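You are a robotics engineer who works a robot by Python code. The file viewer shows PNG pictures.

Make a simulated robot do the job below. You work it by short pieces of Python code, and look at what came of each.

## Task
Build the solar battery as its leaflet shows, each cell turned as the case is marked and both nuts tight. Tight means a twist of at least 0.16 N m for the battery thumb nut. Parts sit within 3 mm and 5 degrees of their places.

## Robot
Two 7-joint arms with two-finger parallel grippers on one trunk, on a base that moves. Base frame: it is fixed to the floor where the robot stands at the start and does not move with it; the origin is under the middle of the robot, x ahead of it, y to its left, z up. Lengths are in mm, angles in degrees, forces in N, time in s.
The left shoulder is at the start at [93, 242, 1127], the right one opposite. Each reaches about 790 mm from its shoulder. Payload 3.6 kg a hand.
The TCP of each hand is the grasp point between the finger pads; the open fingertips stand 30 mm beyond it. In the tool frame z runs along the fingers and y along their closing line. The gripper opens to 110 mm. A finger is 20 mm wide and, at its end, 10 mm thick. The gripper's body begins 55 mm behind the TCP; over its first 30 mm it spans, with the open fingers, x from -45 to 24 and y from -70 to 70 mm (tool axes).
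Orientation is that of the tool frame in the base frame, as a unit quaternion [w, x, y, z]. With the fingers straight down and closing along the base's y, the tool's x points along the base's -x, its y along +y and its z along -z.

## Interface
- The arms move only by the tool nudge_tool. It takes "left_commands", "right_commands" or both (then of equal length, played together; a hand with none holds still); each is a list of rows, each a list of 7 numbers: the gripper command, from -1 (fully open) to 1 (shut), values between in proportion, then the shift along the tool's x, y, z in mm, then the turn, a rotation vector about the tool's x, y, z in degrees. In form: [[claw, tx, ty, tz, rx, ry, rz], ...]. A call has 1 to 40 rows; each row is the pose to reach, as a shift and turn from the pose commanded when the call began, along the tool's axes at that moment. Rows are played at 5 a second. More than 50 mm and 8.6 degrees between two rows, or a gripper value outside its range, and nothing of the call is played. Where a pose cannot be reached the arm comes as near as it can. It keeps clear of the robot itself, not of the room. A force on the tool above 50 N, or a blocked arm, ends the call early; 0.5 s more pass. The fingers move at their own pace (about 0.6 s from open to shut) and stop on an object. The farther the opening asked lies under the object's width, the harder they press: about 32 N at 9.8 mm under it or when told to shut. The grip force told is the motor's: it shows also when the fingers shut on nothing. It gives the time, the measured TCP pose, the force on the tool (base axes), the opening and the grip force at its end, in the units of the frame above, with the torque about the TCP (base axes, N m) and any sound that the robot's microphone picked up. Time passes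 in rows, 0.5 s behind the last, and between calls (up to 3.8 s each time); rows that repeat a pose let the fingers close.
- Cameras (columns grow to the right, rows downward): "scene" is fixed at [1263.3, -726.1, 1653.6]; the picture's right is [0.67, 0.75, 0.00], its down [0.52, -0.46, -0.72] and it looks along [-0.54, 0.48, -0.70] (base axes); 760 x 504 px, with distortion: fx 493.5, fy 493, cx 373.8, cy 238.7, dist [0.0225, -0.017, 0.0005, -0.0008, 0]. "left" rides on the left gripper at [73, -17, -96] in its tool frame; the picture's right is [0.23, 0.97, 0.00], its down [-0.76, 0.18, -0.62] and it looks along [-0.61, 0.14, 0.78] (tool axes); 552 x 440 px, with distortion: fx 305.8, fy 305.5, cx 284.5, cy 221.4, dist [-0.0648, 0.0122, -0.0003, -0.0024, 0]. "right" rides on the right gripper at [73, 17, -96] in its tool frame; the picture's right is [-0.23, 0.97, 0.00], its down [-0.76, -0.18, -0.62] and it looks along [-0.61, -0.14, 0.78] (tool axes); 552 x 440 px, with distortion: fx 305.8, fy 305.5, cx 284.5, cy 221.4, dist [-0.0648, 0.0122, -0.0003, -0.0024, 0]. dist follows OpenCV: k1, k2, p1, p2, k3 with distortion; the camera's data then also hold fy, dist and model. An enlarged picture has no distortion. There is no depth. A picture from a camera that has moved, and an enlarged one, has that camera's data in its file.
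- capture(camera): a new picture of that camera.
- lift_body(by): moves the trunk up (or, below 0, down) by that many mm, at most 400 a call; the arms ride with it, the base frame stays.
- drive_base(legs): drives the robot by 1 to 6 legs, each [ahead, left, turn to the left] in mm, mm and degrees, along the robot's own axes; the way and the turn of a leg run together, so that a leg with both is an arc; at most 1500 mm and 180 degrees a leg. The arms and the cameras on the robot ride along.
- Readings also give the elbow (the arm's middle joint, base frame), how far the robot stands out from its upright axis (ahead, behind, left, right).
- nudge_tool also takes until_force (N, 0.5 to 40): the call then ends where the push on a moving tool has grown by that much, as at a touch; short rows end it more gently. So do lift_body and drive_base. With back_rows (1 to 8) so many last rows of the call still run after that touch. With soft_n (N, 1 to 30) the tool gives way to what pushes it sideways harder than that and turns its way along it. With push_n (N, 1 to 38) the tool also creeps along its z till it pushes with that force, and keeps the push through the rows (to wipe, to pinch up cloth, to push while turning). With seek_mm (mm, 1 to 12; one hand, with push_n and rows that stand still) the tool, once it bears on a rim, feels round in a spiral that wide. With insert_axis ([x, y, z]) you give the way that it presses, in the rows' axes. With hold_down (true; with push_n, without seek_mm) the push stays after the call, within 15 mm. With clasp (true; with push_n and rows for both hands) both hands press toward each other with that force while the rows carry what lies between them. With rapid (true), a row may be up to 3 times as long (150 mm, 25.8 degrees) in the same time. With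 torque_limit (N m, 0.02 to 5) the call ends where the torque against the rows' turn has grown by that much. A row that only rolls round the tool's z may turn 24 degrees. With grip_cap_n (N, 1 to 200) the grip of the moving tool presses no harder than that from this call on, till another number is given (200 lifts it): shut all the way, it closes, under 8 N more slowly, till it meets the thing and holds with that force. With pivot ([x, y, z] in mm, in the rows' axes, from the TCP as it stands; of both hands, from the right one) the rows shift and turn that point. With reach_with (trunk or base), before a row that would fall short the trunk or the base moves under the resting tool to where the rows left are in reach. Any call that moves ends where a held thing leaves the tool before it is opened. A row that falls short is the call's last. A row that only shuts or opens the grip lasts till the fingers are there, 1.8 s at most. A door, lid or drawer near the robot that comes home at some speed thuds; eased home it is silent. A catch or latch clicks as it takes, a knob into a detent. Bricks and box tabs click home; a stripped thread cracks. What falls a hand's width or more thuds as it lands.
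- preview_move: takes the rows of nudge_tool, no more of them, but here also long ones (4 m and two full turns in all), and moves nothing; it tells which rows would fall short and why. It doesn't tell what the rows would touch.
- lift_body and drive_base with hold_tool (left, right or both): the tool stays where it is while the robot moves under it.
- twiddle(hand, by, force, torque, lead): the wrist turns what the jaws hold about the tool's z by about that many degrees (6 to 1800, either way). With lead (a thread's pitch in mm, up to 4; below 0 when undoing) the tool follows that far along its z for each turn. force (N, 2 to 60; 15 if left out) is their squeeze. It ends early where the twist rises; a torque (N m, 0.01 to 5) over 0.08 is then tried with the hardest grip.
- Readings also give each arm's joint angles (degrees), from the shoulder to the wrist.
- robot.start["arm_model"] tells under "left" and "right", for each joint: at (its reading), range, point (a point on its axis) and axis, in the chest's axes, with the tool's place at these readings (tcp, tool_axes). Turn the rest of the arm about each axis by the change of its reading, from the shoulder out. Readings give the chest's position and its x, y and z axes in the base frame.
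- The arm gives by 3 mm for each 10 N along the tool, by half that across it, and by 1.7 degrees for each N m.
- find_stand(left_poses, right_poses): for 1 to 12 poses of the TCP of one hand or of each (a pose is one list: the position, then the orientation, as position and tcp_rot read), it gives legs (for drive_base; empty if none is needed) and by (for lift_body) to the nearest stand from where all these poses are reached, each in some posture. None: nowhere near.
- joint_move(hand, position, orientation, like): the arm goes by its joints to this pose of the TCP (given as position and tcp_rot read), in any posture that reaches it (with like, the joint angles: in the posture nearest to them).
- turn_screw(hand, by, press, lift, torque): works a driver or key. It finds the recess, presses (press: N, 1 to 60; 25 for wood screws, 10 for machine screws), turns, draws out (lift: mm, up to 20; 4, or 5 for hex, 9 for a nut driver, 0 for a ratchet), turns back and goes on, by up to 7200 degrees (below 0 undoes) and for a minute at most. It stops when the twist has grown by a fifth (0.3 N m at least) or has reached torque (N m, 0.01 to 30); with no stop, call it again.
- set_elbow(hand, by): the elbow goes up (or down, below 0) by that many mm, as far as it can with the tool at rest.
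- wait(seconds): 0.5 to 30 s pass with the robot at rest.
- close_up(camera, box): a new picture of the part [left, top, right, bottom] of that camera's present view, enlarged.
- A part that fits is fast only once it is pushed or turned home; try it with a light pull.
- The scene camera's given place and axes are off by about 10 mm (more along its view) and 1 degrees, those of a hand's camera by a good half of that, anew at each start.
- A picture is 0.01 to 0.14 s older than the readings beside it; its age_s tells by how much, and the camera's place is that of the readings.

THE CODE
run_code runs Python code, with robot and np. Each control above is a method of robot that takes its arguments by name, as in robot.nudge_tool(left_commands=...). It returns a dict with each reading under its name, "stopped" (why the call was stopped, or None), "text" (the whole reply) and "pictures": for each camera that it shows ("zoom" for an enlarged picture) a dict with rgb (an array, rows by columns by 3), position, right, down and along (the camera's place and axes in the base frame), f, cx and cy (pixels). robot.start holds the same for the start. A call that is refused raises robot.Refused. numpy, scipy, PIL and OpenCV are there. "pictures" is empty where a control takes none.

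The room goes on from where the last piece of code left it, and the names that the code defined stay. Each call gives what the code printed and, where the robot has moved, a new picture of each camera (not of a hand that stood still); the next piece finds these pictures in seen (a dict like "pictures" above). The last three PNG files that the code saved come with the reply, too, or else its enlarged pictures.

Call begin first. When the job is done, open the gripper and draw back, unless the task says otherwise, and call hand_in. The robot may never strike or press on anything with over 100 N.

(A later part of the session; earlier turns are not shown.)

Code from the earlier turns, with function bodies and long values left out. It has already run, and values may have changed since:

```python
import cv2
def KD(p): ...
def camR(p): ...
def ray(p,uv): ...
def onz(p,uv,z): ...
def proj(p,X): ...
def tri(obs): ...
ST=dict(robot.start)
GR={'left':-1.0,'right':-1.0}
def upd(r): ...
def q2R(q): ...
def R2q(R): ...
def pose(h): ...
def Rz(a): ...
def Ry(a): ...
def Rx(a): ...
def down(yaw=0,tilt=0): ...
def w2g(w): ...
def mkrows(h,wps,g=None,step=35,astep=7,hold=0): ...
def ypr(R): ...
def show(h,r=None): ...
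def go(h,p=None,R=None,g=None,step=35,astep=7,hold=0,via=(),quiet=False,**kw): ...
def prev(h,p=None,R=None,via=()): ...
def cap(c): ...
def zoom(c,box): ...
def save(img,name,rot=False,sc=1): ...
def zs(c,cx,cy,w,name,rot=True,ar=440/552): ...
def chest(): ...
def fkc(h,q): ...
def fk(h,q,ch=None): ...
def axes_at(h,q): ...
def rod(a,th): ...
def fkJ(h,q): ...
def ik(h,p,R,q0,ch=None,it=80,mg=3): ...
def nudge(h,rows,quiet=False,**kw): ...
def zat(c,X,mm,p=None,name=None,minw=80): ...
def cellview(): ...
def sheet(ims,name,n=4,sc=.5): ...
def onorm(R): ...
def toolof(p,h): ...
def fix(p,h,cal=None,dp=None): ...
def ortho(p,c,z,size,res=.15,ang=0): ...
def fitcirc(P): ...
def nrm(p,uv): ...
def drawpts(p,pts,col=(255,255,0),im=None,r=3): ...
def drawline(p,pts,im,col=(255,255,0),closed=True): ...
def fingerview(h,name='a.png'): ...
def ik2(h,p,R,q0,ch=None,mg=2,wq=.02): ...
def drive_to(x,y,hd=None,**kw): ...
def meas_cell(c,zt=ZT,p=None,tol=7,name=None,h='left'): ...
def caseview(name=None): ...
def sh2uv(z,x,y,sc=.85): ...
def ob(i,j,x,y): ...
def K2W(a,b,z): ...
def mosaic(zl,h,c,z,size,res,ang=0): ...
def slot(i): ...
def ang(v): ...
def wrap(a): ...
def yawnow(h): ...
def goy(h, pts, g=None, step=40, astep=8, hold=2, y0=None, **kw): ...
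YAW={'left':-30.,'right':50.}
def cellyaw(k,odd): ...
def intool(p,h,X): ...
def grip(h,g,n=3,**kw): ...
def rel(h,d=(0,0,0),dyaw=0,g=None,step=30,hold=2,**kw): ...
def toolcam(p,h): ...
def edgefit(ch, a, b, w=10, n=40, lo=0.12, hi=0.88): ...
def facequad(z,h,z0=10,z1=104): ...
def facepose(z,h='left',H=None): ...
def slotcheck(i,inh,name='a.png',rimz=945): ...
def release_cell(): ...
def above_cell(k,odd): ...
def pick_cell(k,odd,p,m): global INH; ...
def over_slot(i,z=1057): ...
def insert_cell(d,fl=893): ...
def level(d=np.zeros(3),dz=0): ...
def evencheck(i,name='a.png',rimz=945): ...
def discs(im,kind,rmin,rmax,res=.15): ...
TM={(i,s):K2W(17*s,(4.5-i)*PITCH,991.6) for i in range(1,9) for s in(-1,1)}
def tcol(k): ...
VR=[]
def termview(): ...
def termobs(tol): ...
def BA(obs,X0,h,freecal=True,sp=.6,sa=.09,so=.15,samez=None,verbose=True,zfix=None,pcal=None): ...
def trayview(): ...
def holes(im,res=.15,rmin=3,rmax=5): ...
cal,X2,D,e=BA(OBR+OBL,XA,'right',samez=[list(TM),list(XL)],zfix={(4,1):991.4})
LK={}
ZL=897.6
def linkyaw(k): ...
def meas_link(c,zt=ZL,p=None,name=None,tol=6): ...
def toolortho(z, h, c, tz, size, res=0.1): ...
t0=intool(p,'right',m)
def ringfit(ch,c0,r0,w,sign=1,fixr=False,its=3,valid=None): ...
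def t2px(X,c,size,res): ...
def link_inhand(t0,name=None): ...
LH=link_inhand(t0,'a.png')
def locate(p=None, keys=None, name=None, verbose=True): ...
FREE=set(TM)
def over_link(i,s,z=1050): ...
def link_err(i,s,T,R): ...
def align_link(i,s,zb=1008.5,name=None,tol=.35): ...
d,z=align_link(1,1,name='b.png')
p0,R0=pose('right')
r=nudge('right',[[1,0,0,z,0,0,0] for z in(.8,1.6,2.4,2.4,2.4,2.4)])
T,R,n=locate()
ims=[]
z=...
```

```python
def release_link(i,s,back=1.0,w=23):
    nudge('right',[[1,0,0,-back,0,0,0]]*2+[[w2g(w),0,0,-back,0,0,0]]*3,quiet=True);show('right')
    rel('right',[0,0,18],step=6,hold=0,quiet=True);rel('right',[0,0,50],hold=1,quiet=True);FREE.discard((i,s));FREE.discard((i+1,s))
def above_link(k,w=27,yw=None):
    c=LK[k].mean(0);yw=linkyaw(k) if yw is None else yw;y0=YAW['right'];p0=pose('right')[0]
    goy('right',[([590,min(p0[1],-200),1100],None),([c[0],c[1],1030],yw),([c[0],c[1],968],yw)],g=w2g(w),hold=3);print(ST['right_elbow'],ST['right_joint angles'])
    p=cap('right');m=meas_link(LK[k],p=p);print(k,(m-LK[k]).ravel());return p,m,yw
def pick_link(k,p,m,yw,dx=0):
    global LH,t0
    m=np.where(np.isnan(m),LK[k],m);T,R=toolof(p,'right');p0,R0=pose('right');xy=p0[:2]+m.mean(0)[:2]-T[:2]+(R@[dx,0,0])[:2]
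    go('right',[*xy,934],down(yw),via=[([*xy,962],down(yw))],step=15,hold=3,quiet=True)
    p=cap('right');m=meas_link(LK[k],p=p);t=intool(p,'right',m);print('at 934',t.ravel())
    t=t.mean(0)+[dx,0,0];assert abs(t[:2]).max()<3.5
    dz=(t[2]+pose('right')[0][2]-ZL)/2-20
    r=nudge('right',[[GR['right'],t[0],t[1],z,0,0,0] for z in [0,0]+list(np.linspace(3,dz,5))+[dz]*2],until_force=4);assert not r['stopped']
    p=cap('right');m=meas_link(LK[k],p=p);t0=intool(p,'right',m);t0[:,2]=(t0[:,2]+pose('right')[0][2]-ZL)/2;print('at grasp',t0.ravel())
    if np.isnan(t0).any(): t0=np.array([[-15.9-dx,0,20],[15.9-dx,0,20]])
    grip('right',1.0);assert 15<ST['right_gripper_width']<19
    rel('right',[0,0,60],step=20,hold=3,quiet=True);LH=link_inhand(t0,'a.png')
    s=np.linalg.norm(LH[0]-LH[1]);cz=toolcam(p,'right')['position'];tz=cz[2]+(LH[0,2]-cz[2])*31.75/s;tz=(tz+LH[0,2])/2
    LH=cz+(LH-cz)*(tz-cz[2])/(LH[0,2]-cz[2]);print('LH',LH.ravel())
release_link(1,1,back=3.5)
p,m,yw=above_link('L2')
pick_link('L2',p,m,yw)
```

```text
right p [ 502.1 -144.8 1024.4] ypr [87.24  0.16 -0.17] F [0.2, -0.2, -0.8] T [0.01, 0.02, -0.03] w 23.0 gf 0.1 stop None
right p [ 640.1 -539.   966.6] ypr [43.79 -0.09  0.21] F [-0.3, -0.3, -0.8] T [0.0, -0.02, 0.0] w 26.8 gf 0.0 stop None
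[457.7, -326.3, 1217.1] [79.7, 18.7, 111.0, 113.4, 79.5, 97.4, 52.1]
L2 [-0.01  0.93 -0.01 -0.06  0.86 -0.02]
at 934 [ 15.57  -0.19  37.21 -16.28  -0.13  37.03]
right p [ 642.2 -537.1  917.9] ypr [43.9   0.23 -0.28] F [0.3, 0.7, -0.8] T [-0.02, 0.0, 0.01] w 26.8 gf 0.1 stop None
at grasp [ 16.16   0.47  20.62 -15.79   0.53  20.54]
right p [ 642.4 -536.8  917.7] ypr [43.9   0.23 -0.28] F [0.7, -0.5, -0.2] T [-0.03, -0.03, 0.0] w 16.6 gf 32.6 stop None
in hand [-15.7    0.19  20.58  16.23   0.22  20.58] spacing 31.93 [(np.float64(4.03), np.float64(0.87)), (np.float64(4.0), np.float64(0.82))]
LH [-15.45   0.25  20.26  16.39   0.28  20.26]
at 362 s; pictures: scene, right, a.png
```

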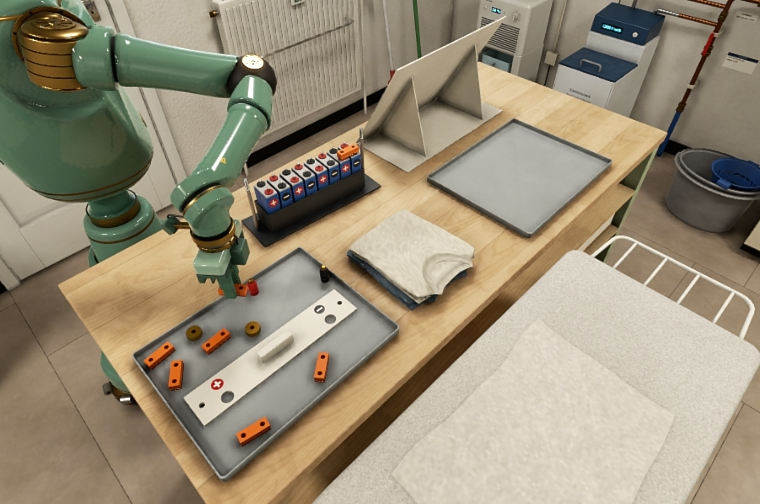

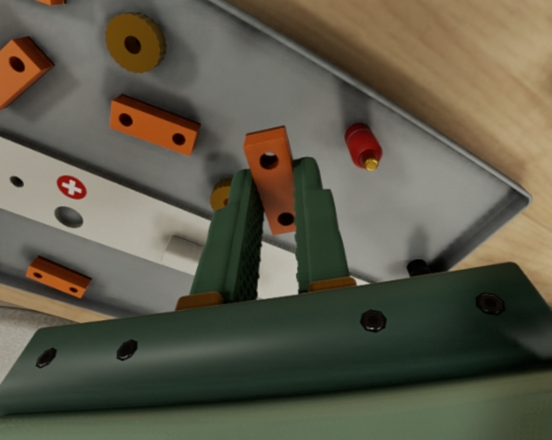

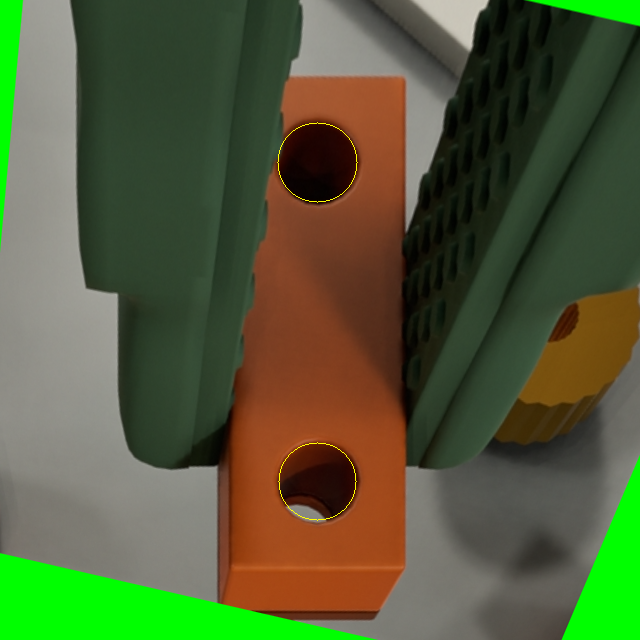

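```python
def align_link(i,s,zb=1006,name=None,tol=.35):
    for it in range(4):
        T,R,n=locate(name=name,verbose=it==0);assert n>=1;d,dy,z=link_err(i,s,T,R)
        if it and np.linalg.norm(d)<tol and abs(dy)<.6: break
        if it<3: rel('right',d+[0,0,zb-z if it==0 else 0],dy if abs(dy)>.3 else 0,step=10,hold=3,quiet=True)
    return d,z
def place_link(i,s):
    over_link(i,s);d,z=align_link(i,s,name='b.png');p0,R0=pose('right')
    r=go('right',p0+d*.7+[0,0,987-z],R0,via=[(p0+d*.7,R0)],step=1.5,until_force=5)
    T,R,n=locate();d,dy,z=link_err(i,s,T,R);zs('right',285,170,200,'c.png',False)
    return r['stopped'] and z<993.8
ok=place_link(3,1);print(ok)
```

```text
right p [ 496.5 -210.1 1050.1] ypr [87.57 -0.4   0.09] F [0.7, -1.1, -0.1] T [-0.01, -0.01, 0.01] w 16.6 gf 31.8 stop None
[107.6, -22.2, 118.2, 100.9, 59.4, 77.4, 78.5]
locate [(3, -1), (4, -1), (5, -1), (5, 1)] [-1.06  0.35  0.58 -0.    0.01  0.02] max res 0.34
need [ 1.36 -0.11] dyaw 0.25 link bottom z [1016.25 1016.02]
need [0.4  0.08] dyaw 0.24 link bottom z [1006.69 1006.5 ]
need [ 0.29 -0.48] dyaw 0.23 link bottom z [1006.01 1005.83]
need [0.08 0.43] dyaw 0.22 link bottom z [1006.66 1006.48]
right p [ 498.1 -208.3 1025.9] ypr [87.57 -0.4   0.09] F [-0.2, -0.3, 1.4] T [-0.01, -0.03, 0.0] w 16.6 gf 32.0 stop stopped in row 14 (right hand): the force on the tool changed by as much as was asked; the commanded pose now lies on the row's line, as far along as the tool got
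  >> stopped in row 14 (right hand): the force on the tool changed by as much as was asked; the commanded pose now lies on the row's line, as far along as the tool got
locate [(3, -1), (4, -1), (5, -1), (5, 1)] [-0.11 -0.67  0.98 -0.01  0.01 -0.02] max res 0.51
need [-0.61 -0.65] dyaw 0.2 link bottom z [992.58 992.41]
True
at 373 s; pictures: scene, right, b.png, c.png
```

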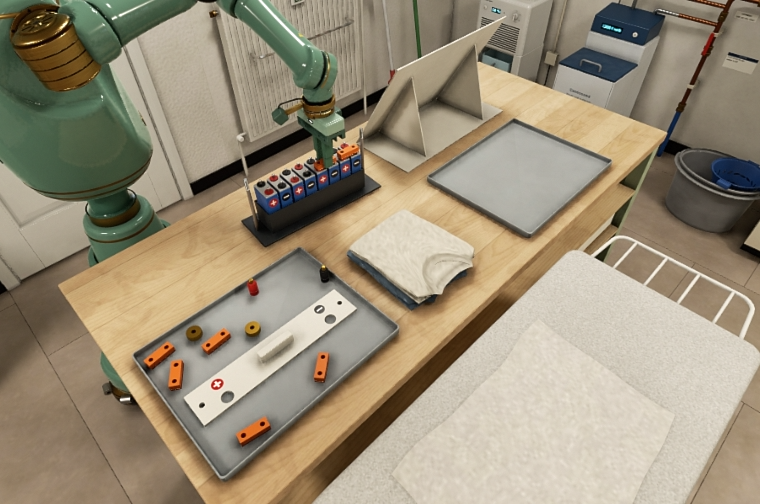

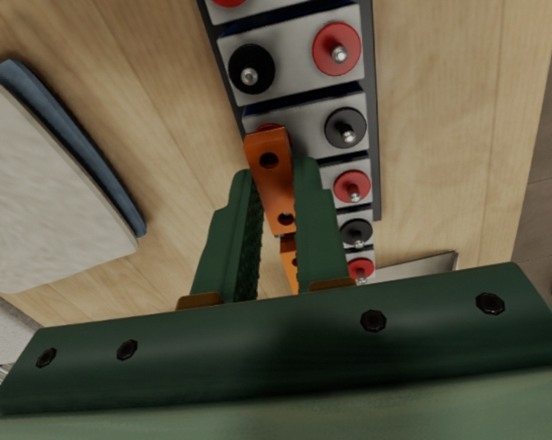

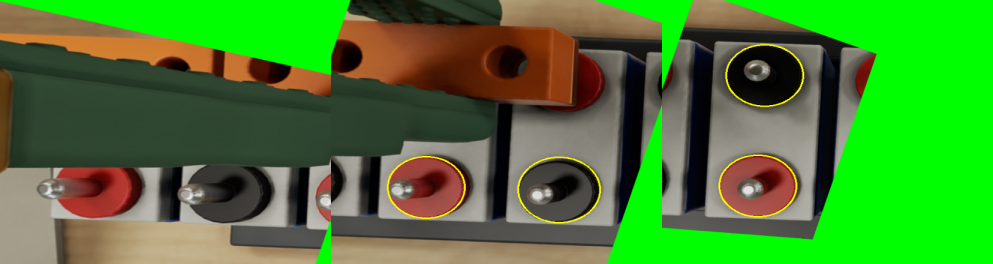

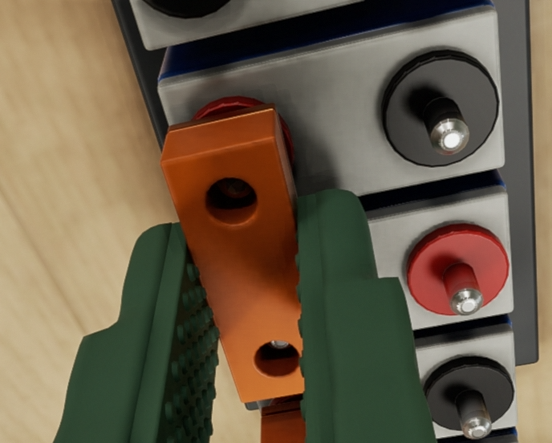

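```python
release_link(3,1,back=0)
p,m,yw=above_link('L3',25)
def footprint(c,yw,w,zp,name,dx=0,size=110):
    p=cap('right');z=zat('right',[c[0],c[1],zp],size*1.2,fix(p,'right'));im,bk=ortho(fix(z,'right'),c,zp,size,.15);n=im.shape[0]
    for sg in(-1,1):
        P=np.array([down(yw)@[x+dx,sg*y,0] for x,y in[(-10,w/2),(10,w/2),(10,w/2+10.5),(-10,w/2+10.5)]])
        cv2.polylines(im,[np.round(np.c_[(n-1)/2-P[:,1]/.15,(n-1)/2-P[:,0]/.15]).astype(np.int32)],True,(255,255,0),1)
    save(im,name)
footprint(m.mean(0),yw,25,898,'a.png')
```

```text
right p [ 498.3 -208.7 1025.9] ypr [87.57 -0.4   0.09] F [-1.0, 0.4, 0.0] T [-0.02, 0.0, -0.02] w 22.9 gf 0.1 stop None
right p [ 674.9 -608.4  970.9] ypr [97.38  0.08  0.09] F [0.0, -0.7, 0.3] T [0.02, -0.04, -0.02] w 25.4 gf 0.1 stop None
[562.8, -439.2, 1366.8] [118.7, 47.4, 115.6, 105.8, 68.9, 50.8, 5.1]
L3 [-0.56 -0.2  -0.01 -0.63 -0.15 -0.  ]
at 380 s; pictures: scene, right, a.png
```

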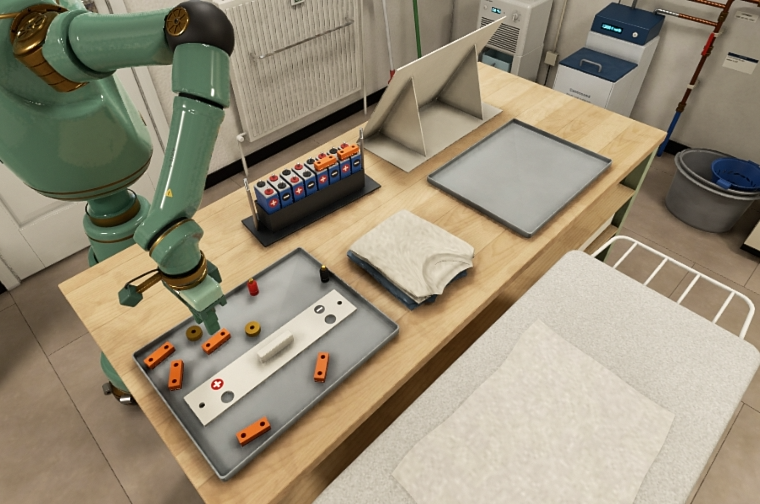

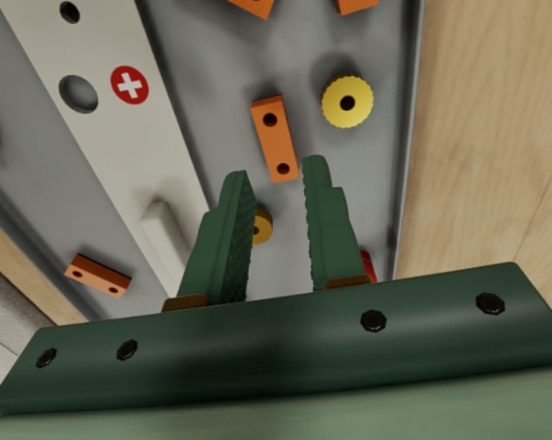

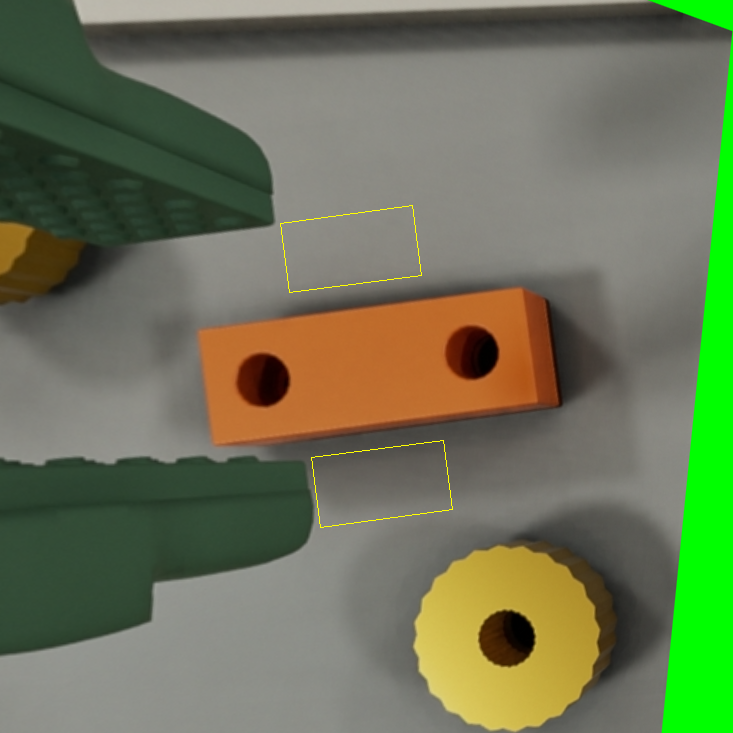

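```python
pick_link('L3',p,m,yw)
ok=place_link(5,1);print(ok)
assert ok
release_link(5,1,back=0)
p,m,yw=above_link('L4',25)
footprint(m.mean(0),yw,25,898,'a.png')
```

```text
at 934 [-15.31  -0.15  35.08  16.46  -0.16  35.07]
right p [ 675.9 -608.1  918.2] ypr [97.7   0.08  0.09] F [-0.5, 0.1, -0.2] T [-0.01, 0.0, -0.01] w 25.4 gf 0.1 stop None
at grasp [-17.46   0.47  20.89  14.66   0.75  20.91]
right p [ 675.6 -608.3  918.3] ypr [97.7   0.08  0.09] F [0.3, 0.3, 0.0] T [-0.01, 0.02, 0.0] w 16.7 gf 31.8 stop None
in hand [-17.06   0.17  20.9   14.86   0.26  20.9 ] spacing 31.92 [(np.float64(4.01), np.float64(0.82)), (np.float64(3.99), np.float64(0.82))]
LH [-16.82   0.22  20.6   15.01   0.31  20.6 ]
right p [ 494.  -272.  1050.4] ypr [86.6   0.16 -0.  ] F [-0.7, -0.3, -0.4] T [0.0, 0.01, -0.06] w 16.7 gf 31.8 stop None
[115.5, -20.5, 124.7, 114.9, 62.2, 68.1, 70.9]
locate [(5, -1), (6, -1), (7, -1), (7, 1)] [-0.4   0.56  1.08 -0.    0.01 -0.  ] max res 0.33
need [ 0.43 -2.62] dyaw 0.27 link bottom z [1016.36 1016.41]
need [ 0.35 -0.16] dyaw 0.31 link bottom z [1006.2  1006.26]
need [-0.8  -0.53] dyaw -0.02 link bottom z [1005.9  1005.88]
need [0.35 0.02] dyaw -0.05 link bottom z [1005.75 1005.7 ]
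right p [ 494.9 -275.4 1026.2] ypr [86.76 -0.17 -0.16] F [0.2, -0.2, 1.1] T [0.0, -0.02, 0.0] w 16.7 gf 32.3 stop stopped in row 14 (right hand): the force on the tool changed by as much as was asked; the commanded pose now lies on the row's line, as far along as the tool got
  >> stopped in row 14 (right hand): the force on the tool changed by as much as was asked; the commanded pose now lies on the row's line, as far along as the tool got
locate [(5, -1), (6, -1), (7, -1), (7, 1)] [-1.27  0.42  0.91 -0.01  0.01  0.06] max res 0.43
need [-0.01  0.07] dyaw -0.03 link bottom z [992.3  992.28]
True
right p [ 495.1 -275.9 1026.2] ypr [86.76 -0.08 -0.08] F [0.5, -1.0, 0.4] T [0.01, 0.03, -0.02] w 22.8 gf 0.1 stop None
right p [ 689.2 -688.2  965.2] ypr [149.51   0.11  -0.03] F [0.2, 0.3, -0.4] T [0.02, -0.02, 0.0] w 25.0 gf 0.0 stop None
[585.5, -557.4, 1392.6] [151.7, 62.8, 95.7, 98.3, 50.4, 37.0, -40.1]
L4 [ 0.21 -1.31 -0.01  0.24 -1.33 -0.02]
at 404 s; pictures: scene, right, b.png, c.png, a.png
```

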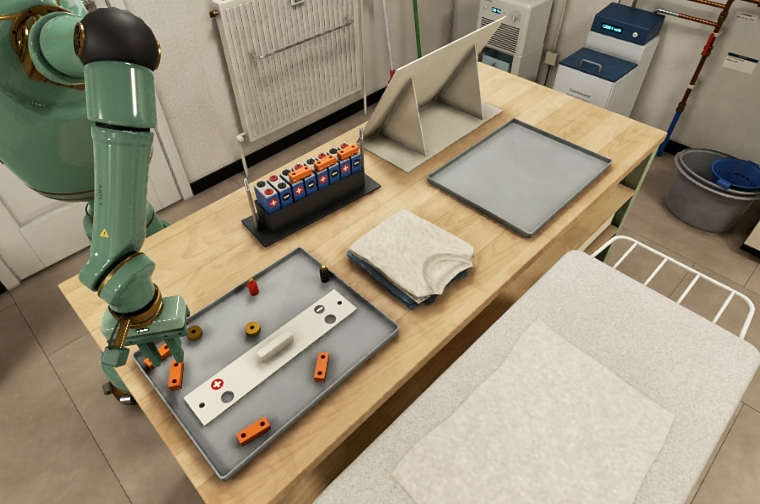

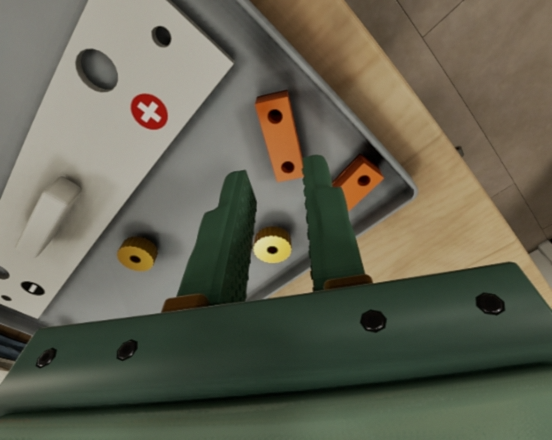

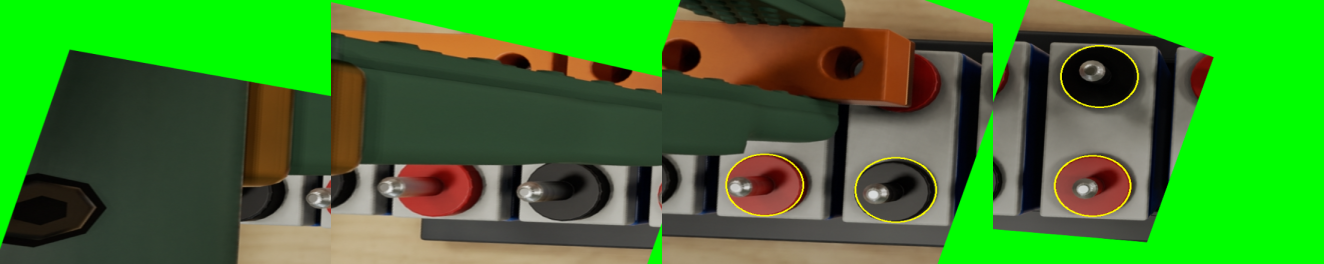

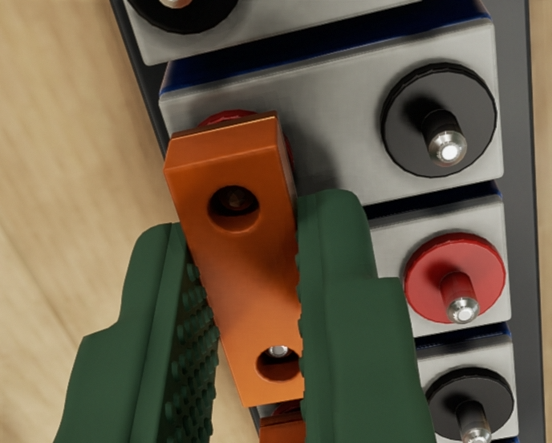

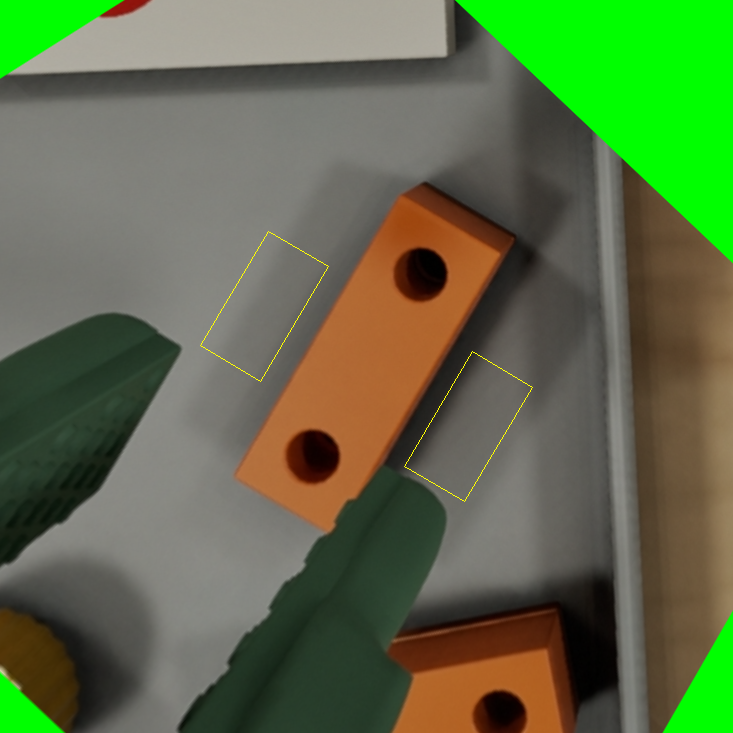

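```python
pick_link('L4',p,m,yw)
ok=place_link(7,1);print(ok)
assert ok
release_link(7,1,back=0)
p,m,yw=above_link('L5',25)
footprint(m.mean(0),yw,25,898,'a.png')
```

```text
at 934 [-14.77   1.3   37.34  16.91   1.43  37.37]
right p [ 690.2 -692.7  917.3] ypr [149.51   0.08  -0.14] F [-0.3, 0.1, 0.4] T [0.0, 0.02, 0.0] w 25.0 gf 0.0 stop None
at grasp [-16.16  -0.37  19.75  15.53  -0.22  19.76]
right p [ 689.9 -693.   917.6] ypr [149.51   0.08  -0.14] F [0.2, -0.1, 0.9] T [0.03, 0.0, 0.0] w 16.8 gf 31.6 stop None
in hand [-15.89   0.25  19.75  15.74   0.36  19.75] spacing 31.64 [(np.float64(3.97), np.float64(0.81)), (np.float64(3.96), np.float64(0.82))]
LH [-16.05   0.21  19.95  15.64   0.32  19.95]
right p [ 488.6 -335.9 1048.2] ypr [87.73  0.    0.16] F [-0.1, 0.4, 0.0] T [0.02, 0.04, 0.03] w 16.8 gf 31.7 stop None
[116.8, -18.7, 124.7, 126.9, 68.9, 66.1, 55.3]
locate [(7, -1), (8, -1)] [ 1.07  1.94 -0.15 -0.   -0.   -0.04] max res 0.1
need [ 1.28 -3.24] dyaw 0.11 link bottom z [1014.64 1014.62]
need [-0.37  0.46] dyaw 0.21 link bottom z [1006.7  1006.72]
need [0.11 0.17] dyaw 0.19 link bottom z [1006.56 1006.58]
right p [ 491.  -337.3 1025.4] ypr [87.57  0.01  0.32] F [-0.8, -0.4, 1.7] T [0.01, -0.01, 0.01] w 16.8 gf 31.6 stop stopped in row 15 (right hand): the force on the tool changed by as much as was asked; the commanded pose now lies on the row's line, as far along as the tool got
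  >> stopped in row 15 (right hand): the force on the tool changed by as much as was asked; the commanded pose now lies on the row's line, as far along as the tool got
locate [(7, -1), (8, -1)] [-0.11  1.51 -0.21 -0.01 -0.   -0.06] max res 0.13
need [ 0.45 -0.79] dyaw 0.23 link bottom z [991.24 991.28]
True
right p [ 491.1 -337.6 1024.9] ypr [87.57  0.01  0.32] F [-0.2, 1.1, -0.8] T [-0.01, -0.04, -0.03] w 22.8 gf 0.0 stop None
right p [ 634.9 -693.6  967.1] ypr [100.87   0.     0.  ] F [-0.6, -0.3, 0.0] T [-0.02, 0.01, 0.0] w 25.3 gf 0.1 stop None
[585.1, -516.5, 1380.4] [134.7, 59.1, 102.0, 110.9, 72.8, 45.1, -15.9]
L5 [-0.79 -0.74 -0.   -0.79 -0.8  -0.  ]
at 427 s; pictures: scene, right, b.png, c.png, a.png
```

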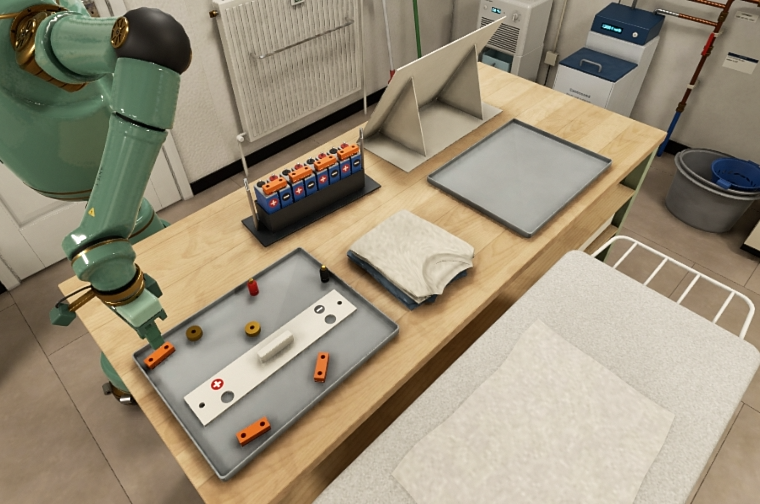

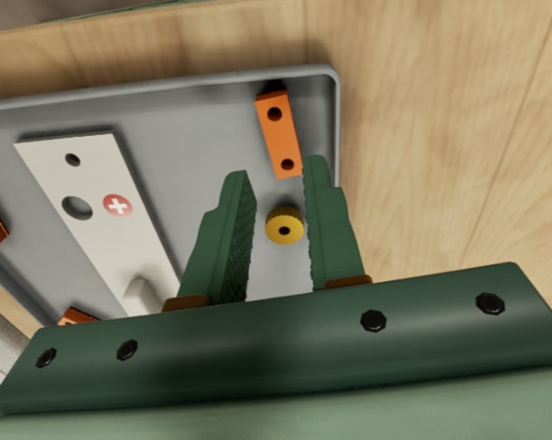

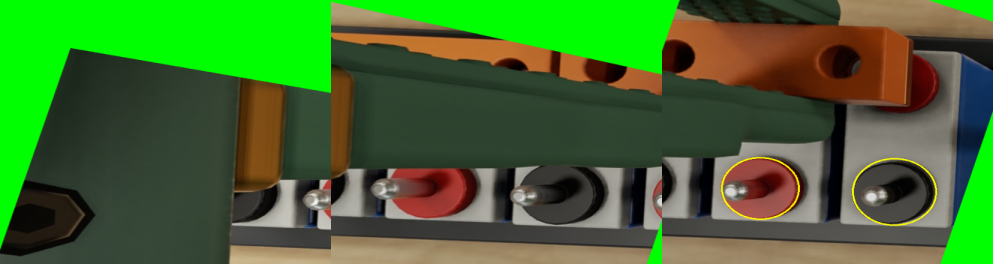

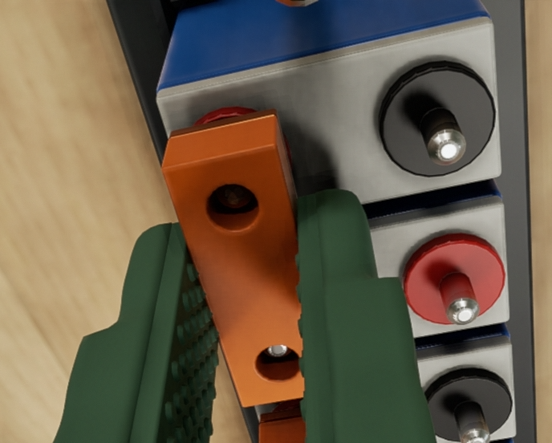

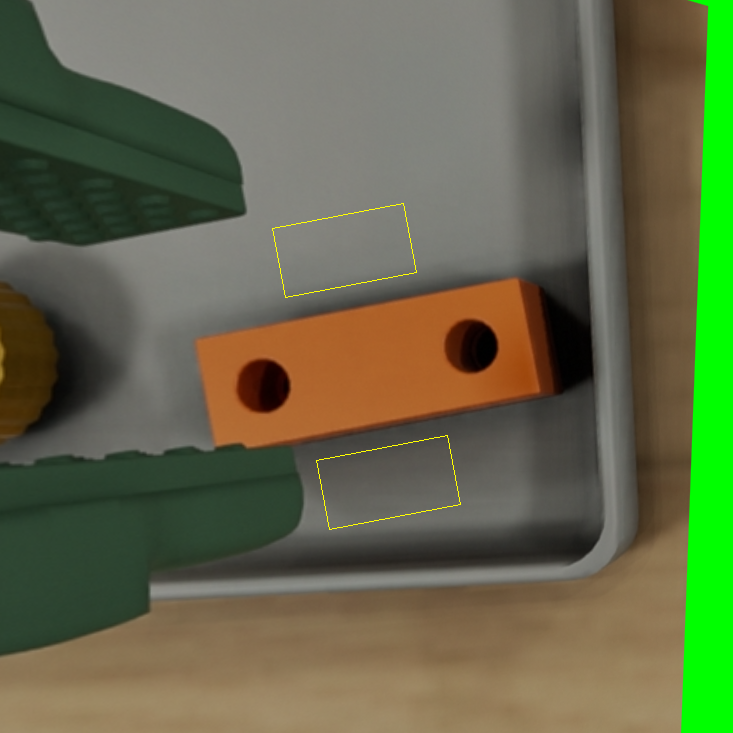

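```python
pick_link('L5',p,m,yw)
ok=place_link(2,-1);print(ok)
```

```text
at 934 [-16.32   0.3   37.44  15.34   0.29  37.43]
right p [ 634.  -696.9  917.7] ypr [100.87   0.     0.  ] F [0.1, -0.4, -0.3] T [0.0, -0.01, 0.0] w 25.3 gf 0.0 stop None
at grasp [-15.68  -0.41  20.1   16.07  -0.41  20.1 ]
right p [ 634.1 -696.7  917.5] ypr [100.87   0.     0.  ] F [0.2, 0.2, 0.4] T [0.0, -0.03, -0.01] w 17.1 gf 31.9 stop None
in hand [-16.03   0.23  20.1   15.81   0.22  20.1 ] spacing 31.84 [(np.float64(4.02), np.float64(0.8)), (np.float64(3.99), np.float64(0.82))]
LH [-15.9    0.25  19.94  15.89   0.25  19.94]
right p [ 464.6 -177.9 1051.3] ypr [86.51 -0.32  0.17] F [-0.8, 0.2, -0.7] T [0.04, 0.02, 0.0] w 17.1 gf 31.9 stop None
[113.7, -22.7, 128.0, 97.2, 54.1, 69.6, 92.2]
locate [(4, -1)] [-0.09  0.46  0.01  0.    0.   -0.  ] max res 0.0
need [0.95 0.71] dyaw -0.07 link bottom z [1016.48 1016.33]
need [ 0.12 -0.16] dyaw -0.01 link bottom z [1005.72 1005.57]
right p [ 465.9 -176.5 1025.3] ypr [86.51 -0.32  0.01] F [-0.4, 1.0, 1.9] T [-0.02, 0.0, -0.03] w 17.1 gf 31.7 stop stopped in row 14 (right hand): the force on the tool changed by as much as was asked; the commanded pose now lies on the row's line, as far along as the tool got
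  >> stopped in row 14 (right hand): the force on the tool changed by as much as was asked; the commanded pose now lies on the row's line, as far along as the tool got
locate [(4, -1)] [-0.   -0.29 -0.01 -0.   -0.    0.  ] max res 0.0
need [-0.09 -0.24] dyaw -0.06 link bottom z [991.47 991.32]
True
at 443 s; pictures: scene, right, a.png, b.png, c.png
```

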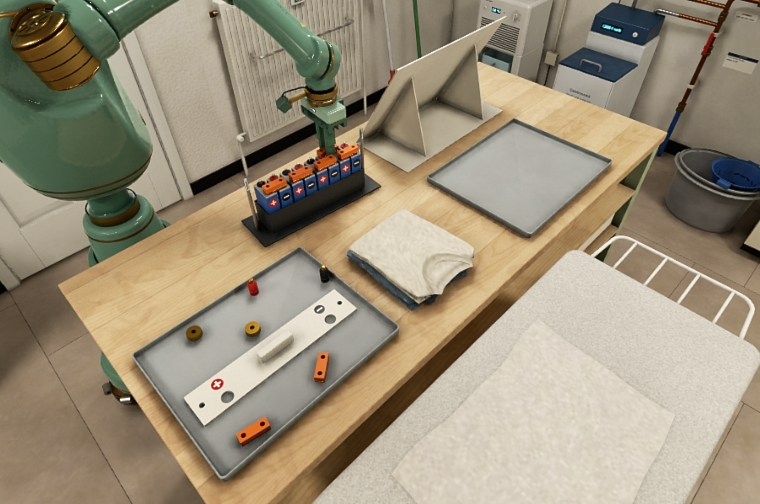

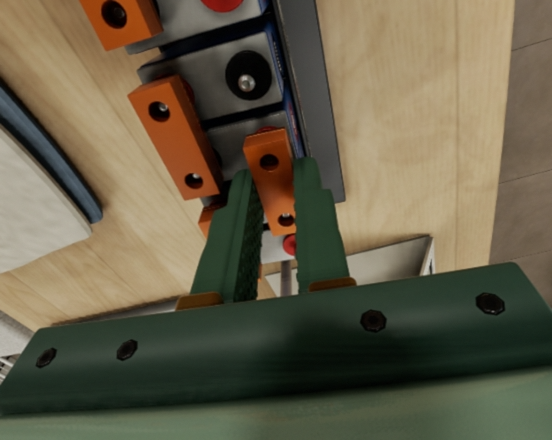

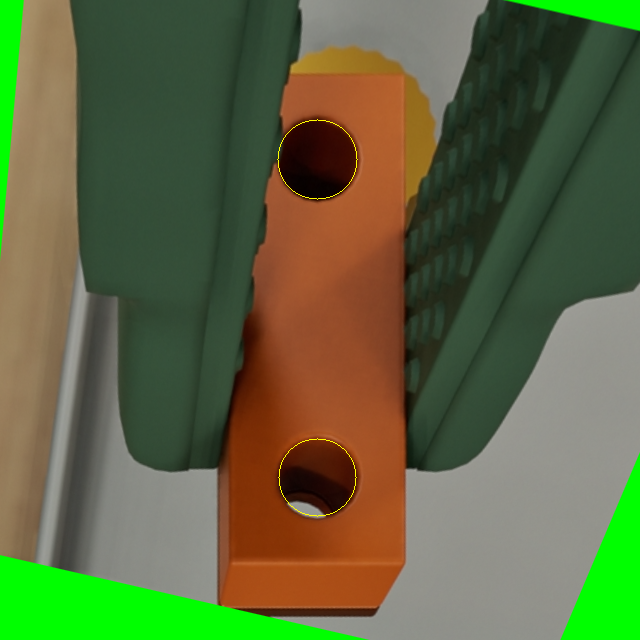

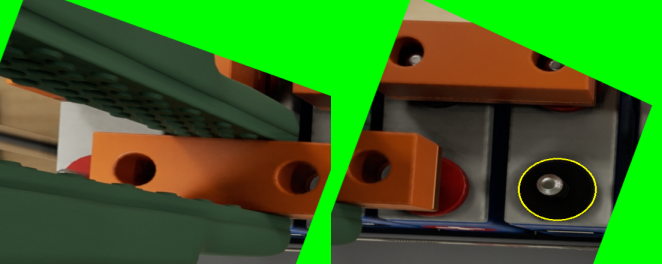

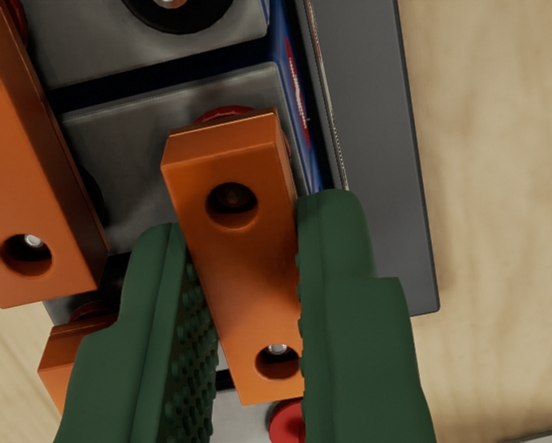

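```python
release_link(2,-1,back=0,w=22)
r=goy('right',[([590,-250,1110],None),([720,-480,1110],120)],hold=1)
r=upd(robot.lift_body(by=-60));show('right');print(ST['chest position'],ST['right_elbow'],ST['stopped'])
def above_link(k,w=27,yw=None,via=True):
    c=LK[k].mean(0);yw=linkyaw(k) if yw is None else yw;y0=YAW['right'];p0=pose('right')[0]
    goy('right',([([590,min(p0[1],-200),1100],None)] if via else [])+[([c[0],c[1],1030],yw),([c[0],c[1],968],yw)],g=w2g(w),hold=3);print(ST['right_elbow'],ST['right_joint angles'])
    p=cap('right');m=meas_link(LK[k],p=p);print(k,(m-LK[k]).ravel());return p,m,yw
p,m,yw=above_link('L6',27,via=False)
footprint(m.mean(0),yw,27,898,'a.png')
prev('right',[*m.mean(0)[:2],917],down(yw));prev('right',[*LK['L7'].mean(0)[:2],917],down(82))
```

```text
right p [ 466.1 -177.  1025.2] ypr [86.51 -0.24  0.09] F [0.1, 0.1, -0.7] T [-0.01, 0.0, -0.02] w 21.6 gf 0.1 stop None
right p [ 720.3 -480.5 1109.8] ypr [119.9    0.39   0.44] F [-0.5, -0.2, 0.4] T [-0.06, 0.02, 0.0] w 21.6 gf 0.0 stop None
right p [ 718.9 -481.6 1049.9] ypr [119.84   0.33   0.34] F [-0.3, 0.6, 0.4] T [0.04, -0.01, 0.03] w 21.6 gf 0.1 stop None
[50.7, -551.3, 1239.3] [483.5, -347.5, 1342.5] None
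right p [ 847.1 -496.1  967. ] ypr [133.23  -0.21   0.09] F [0.4, -0.8, 0.6] T [-0.01, -0.02, -0.01] w 27.1 gf 0.1 stop None
[579.7, -441.5, 1249.2] [104.6, 52.9, 115.2, 52.1, 41.5, 81.7, 5.8]
L6 [ 1.09 -0.99  0.01  1.03 -0.92  0.01]
every row is in reach
every row is in reach
at 452 s; pictures: scene, right, left, a.png
```

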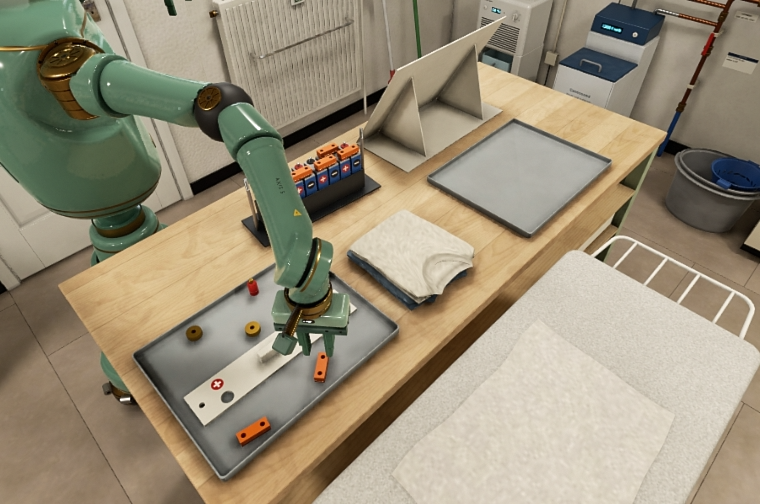

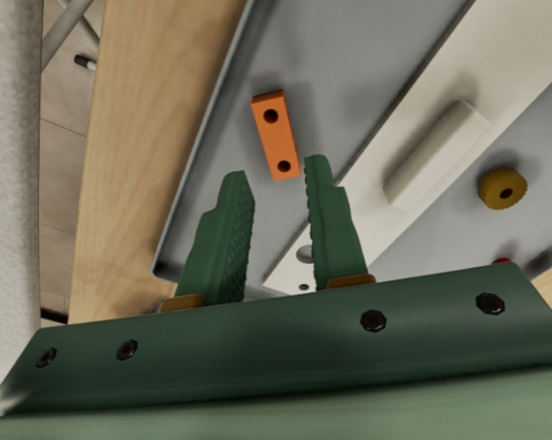

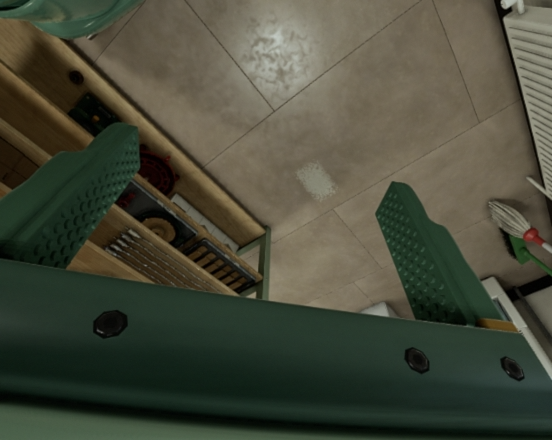

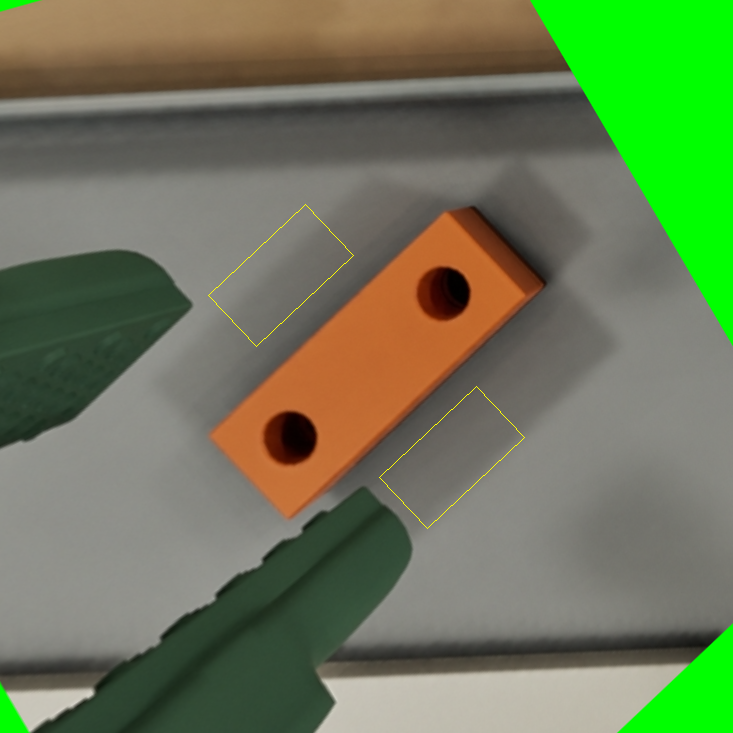

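```python
pick_link('L6',p,m,yw)
for i in(4,6):
    c=(TM[i,-1]+TM[i+1,-1])/2
    r=robot.preview_move(right_commands=mkrows('right',[([845,-497,1090],None),([580,c[1]-40,1100],down(87)),([c[0],c[1],1095],None),([c[0],c[1],1025],None)],step=45,astep=8));print(r['text'])
```

```text
at 934 [-15.49  -0.24  36.49  16.15  -0.08  36.61]
right p [ 847.6 -497.5  918.4] ypr [133.33   0.18  -0.45] F [-0.6, -0.6, -0.7] T [0.02, 0.01, -0.02] w 27.1 gf 0.0 stop None
at grasp [-16.04   0.36  20.19  15.76   0.55  20.25]
right p [ 847.9 -497.2  918.7] ypr [133.33   0.18  -0.45] F [-0.6, -0.2, 0.4] T [-0.01, 0.0, 0.0] w 16.8 gf 31.7 stop None
in hand [-16.47   0.01  20.22  15.59   0.12  20.22] spacing 32.06 [(np.float64(4.03), np.float64(0.82)), (np.float64(4.01), np.float64(0.82))]
LH [-16.03   0.11  19.66  15.88   0.22  19.66]
every row is in reach
every row is in reach
at 458 s; pictures: scene, right, a.png
```

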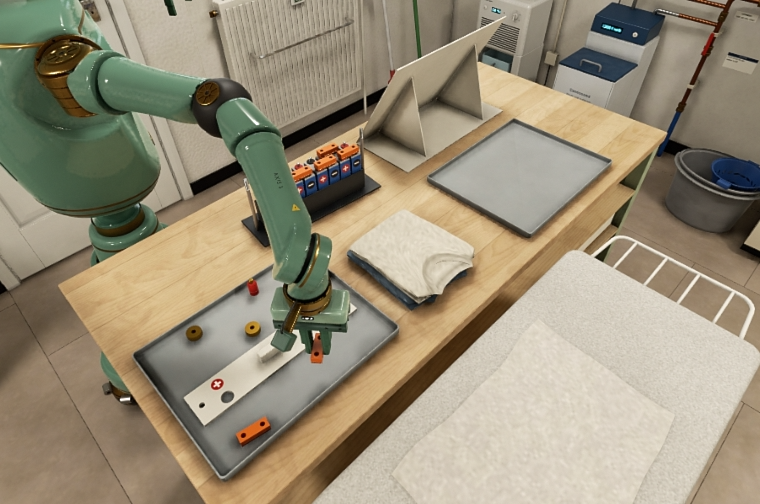

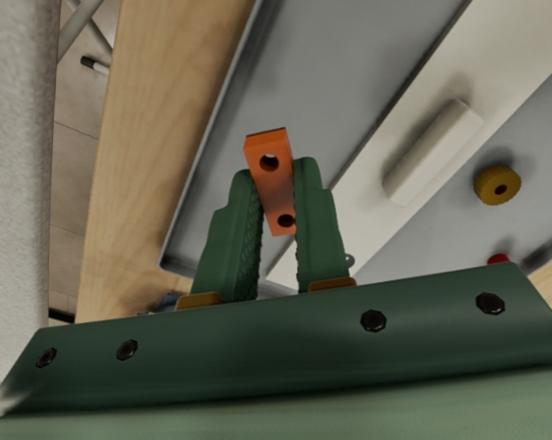

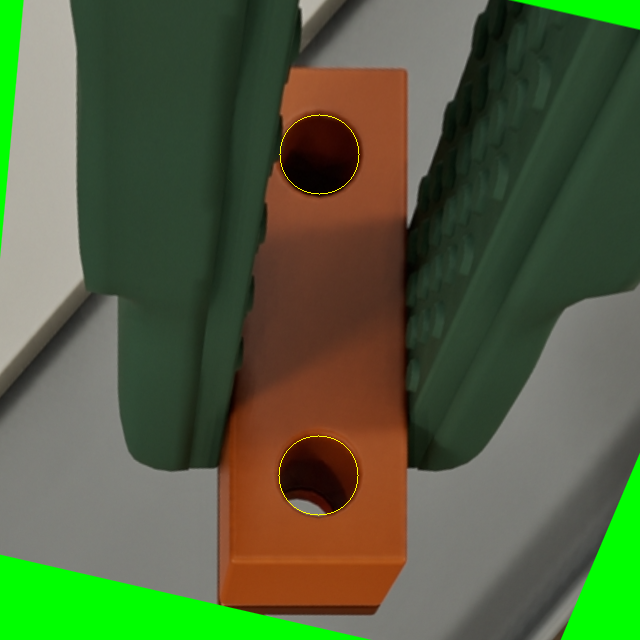

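```python
ok=place_link(4,-1);print(ok,ST['right_elbow'])
assert ok
release_link(4,-1,back=0,w=22)
p,m,yw=above_link('L7',24)
footprint(m.mean(0),yw,24,898,'a.png')
```

```text
right p [ 462.6 -238.3 1048.9] ypr [86.6  -0.16  0.  ] F [-0.5, -1.2, -0.3] T [0.03, 0.0, 0.02] w 16.8 gf 31.9 stop None
[131.7, -22.1, 133.9, 115.6, 50.0, 62.4, 85.5]
locate [(6, -1)] [-0.75 -0.46 -0.02 -0.    0.   -0.01] max res 0.01
need [ 0.04 -0.96] dyaw 0.39 link bottom z [1014.55 1014.51]
need [-0.87  0.22] dyaw -0.11 link bottom z [1006.45 1006.41]
need [-0.22 -0.4 ] dyaw -0.12 link bottom z [1005.57 1005.52]
need [-0.39 -0.42] dyaw -0.12 link bottom z [1005.58 1005.53]
right p [ 462.4 -240.7 1024.8] ypr [87.08  0.    0.  ] F [-0.1, 0.4, 1.8] T [-0.05, 0.01, -0.01] w 16.8 gf 31.8 stop stopped in row 14 (right hand): the force on the tool changed by as much as was asked; the commanded pose now lies on the row's line, as far along as the tool got
  >> stopped in row 14 (right hand): the force on the tool changed by as much as was asked; the commanded pose now lies on the row's line, as far along as the tool got
locate [(6, -1)] [-0.14  1.32  0.02  0.    0.   -0.  ] max res 0.01
need [-0.23 -0.44] dyaw -0.12 link bottom z [991.1  991.08]
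True [236.9, -295.1, 1389.4]
right p [ 460.6 -239.9 1025.4] ypr [87.08  0.    0.  ] F [0.3, 0.3, 0.6] T [-0.01, -0.01, 0.0] w 21.7 gf 0.1 stop None
right p [ 867.2 -642.   969.2] ypr [82.87  0.07 -0.25] F [0.6, 0.5, -0.9] T [0.01, 0.01, -0.03] w 23.8 gf 0.1 stop None
[603.5, -574.1, 1260.7] [134.3, 76.8, 112.4, 39.3, 12.0, 75.6, 57.5]
L7 [ 0.14 -1.04 -0.01  0.05 -1.23 -0.01]
at 477 s; pictures: scene, right, b.png, c.png, a.png
```

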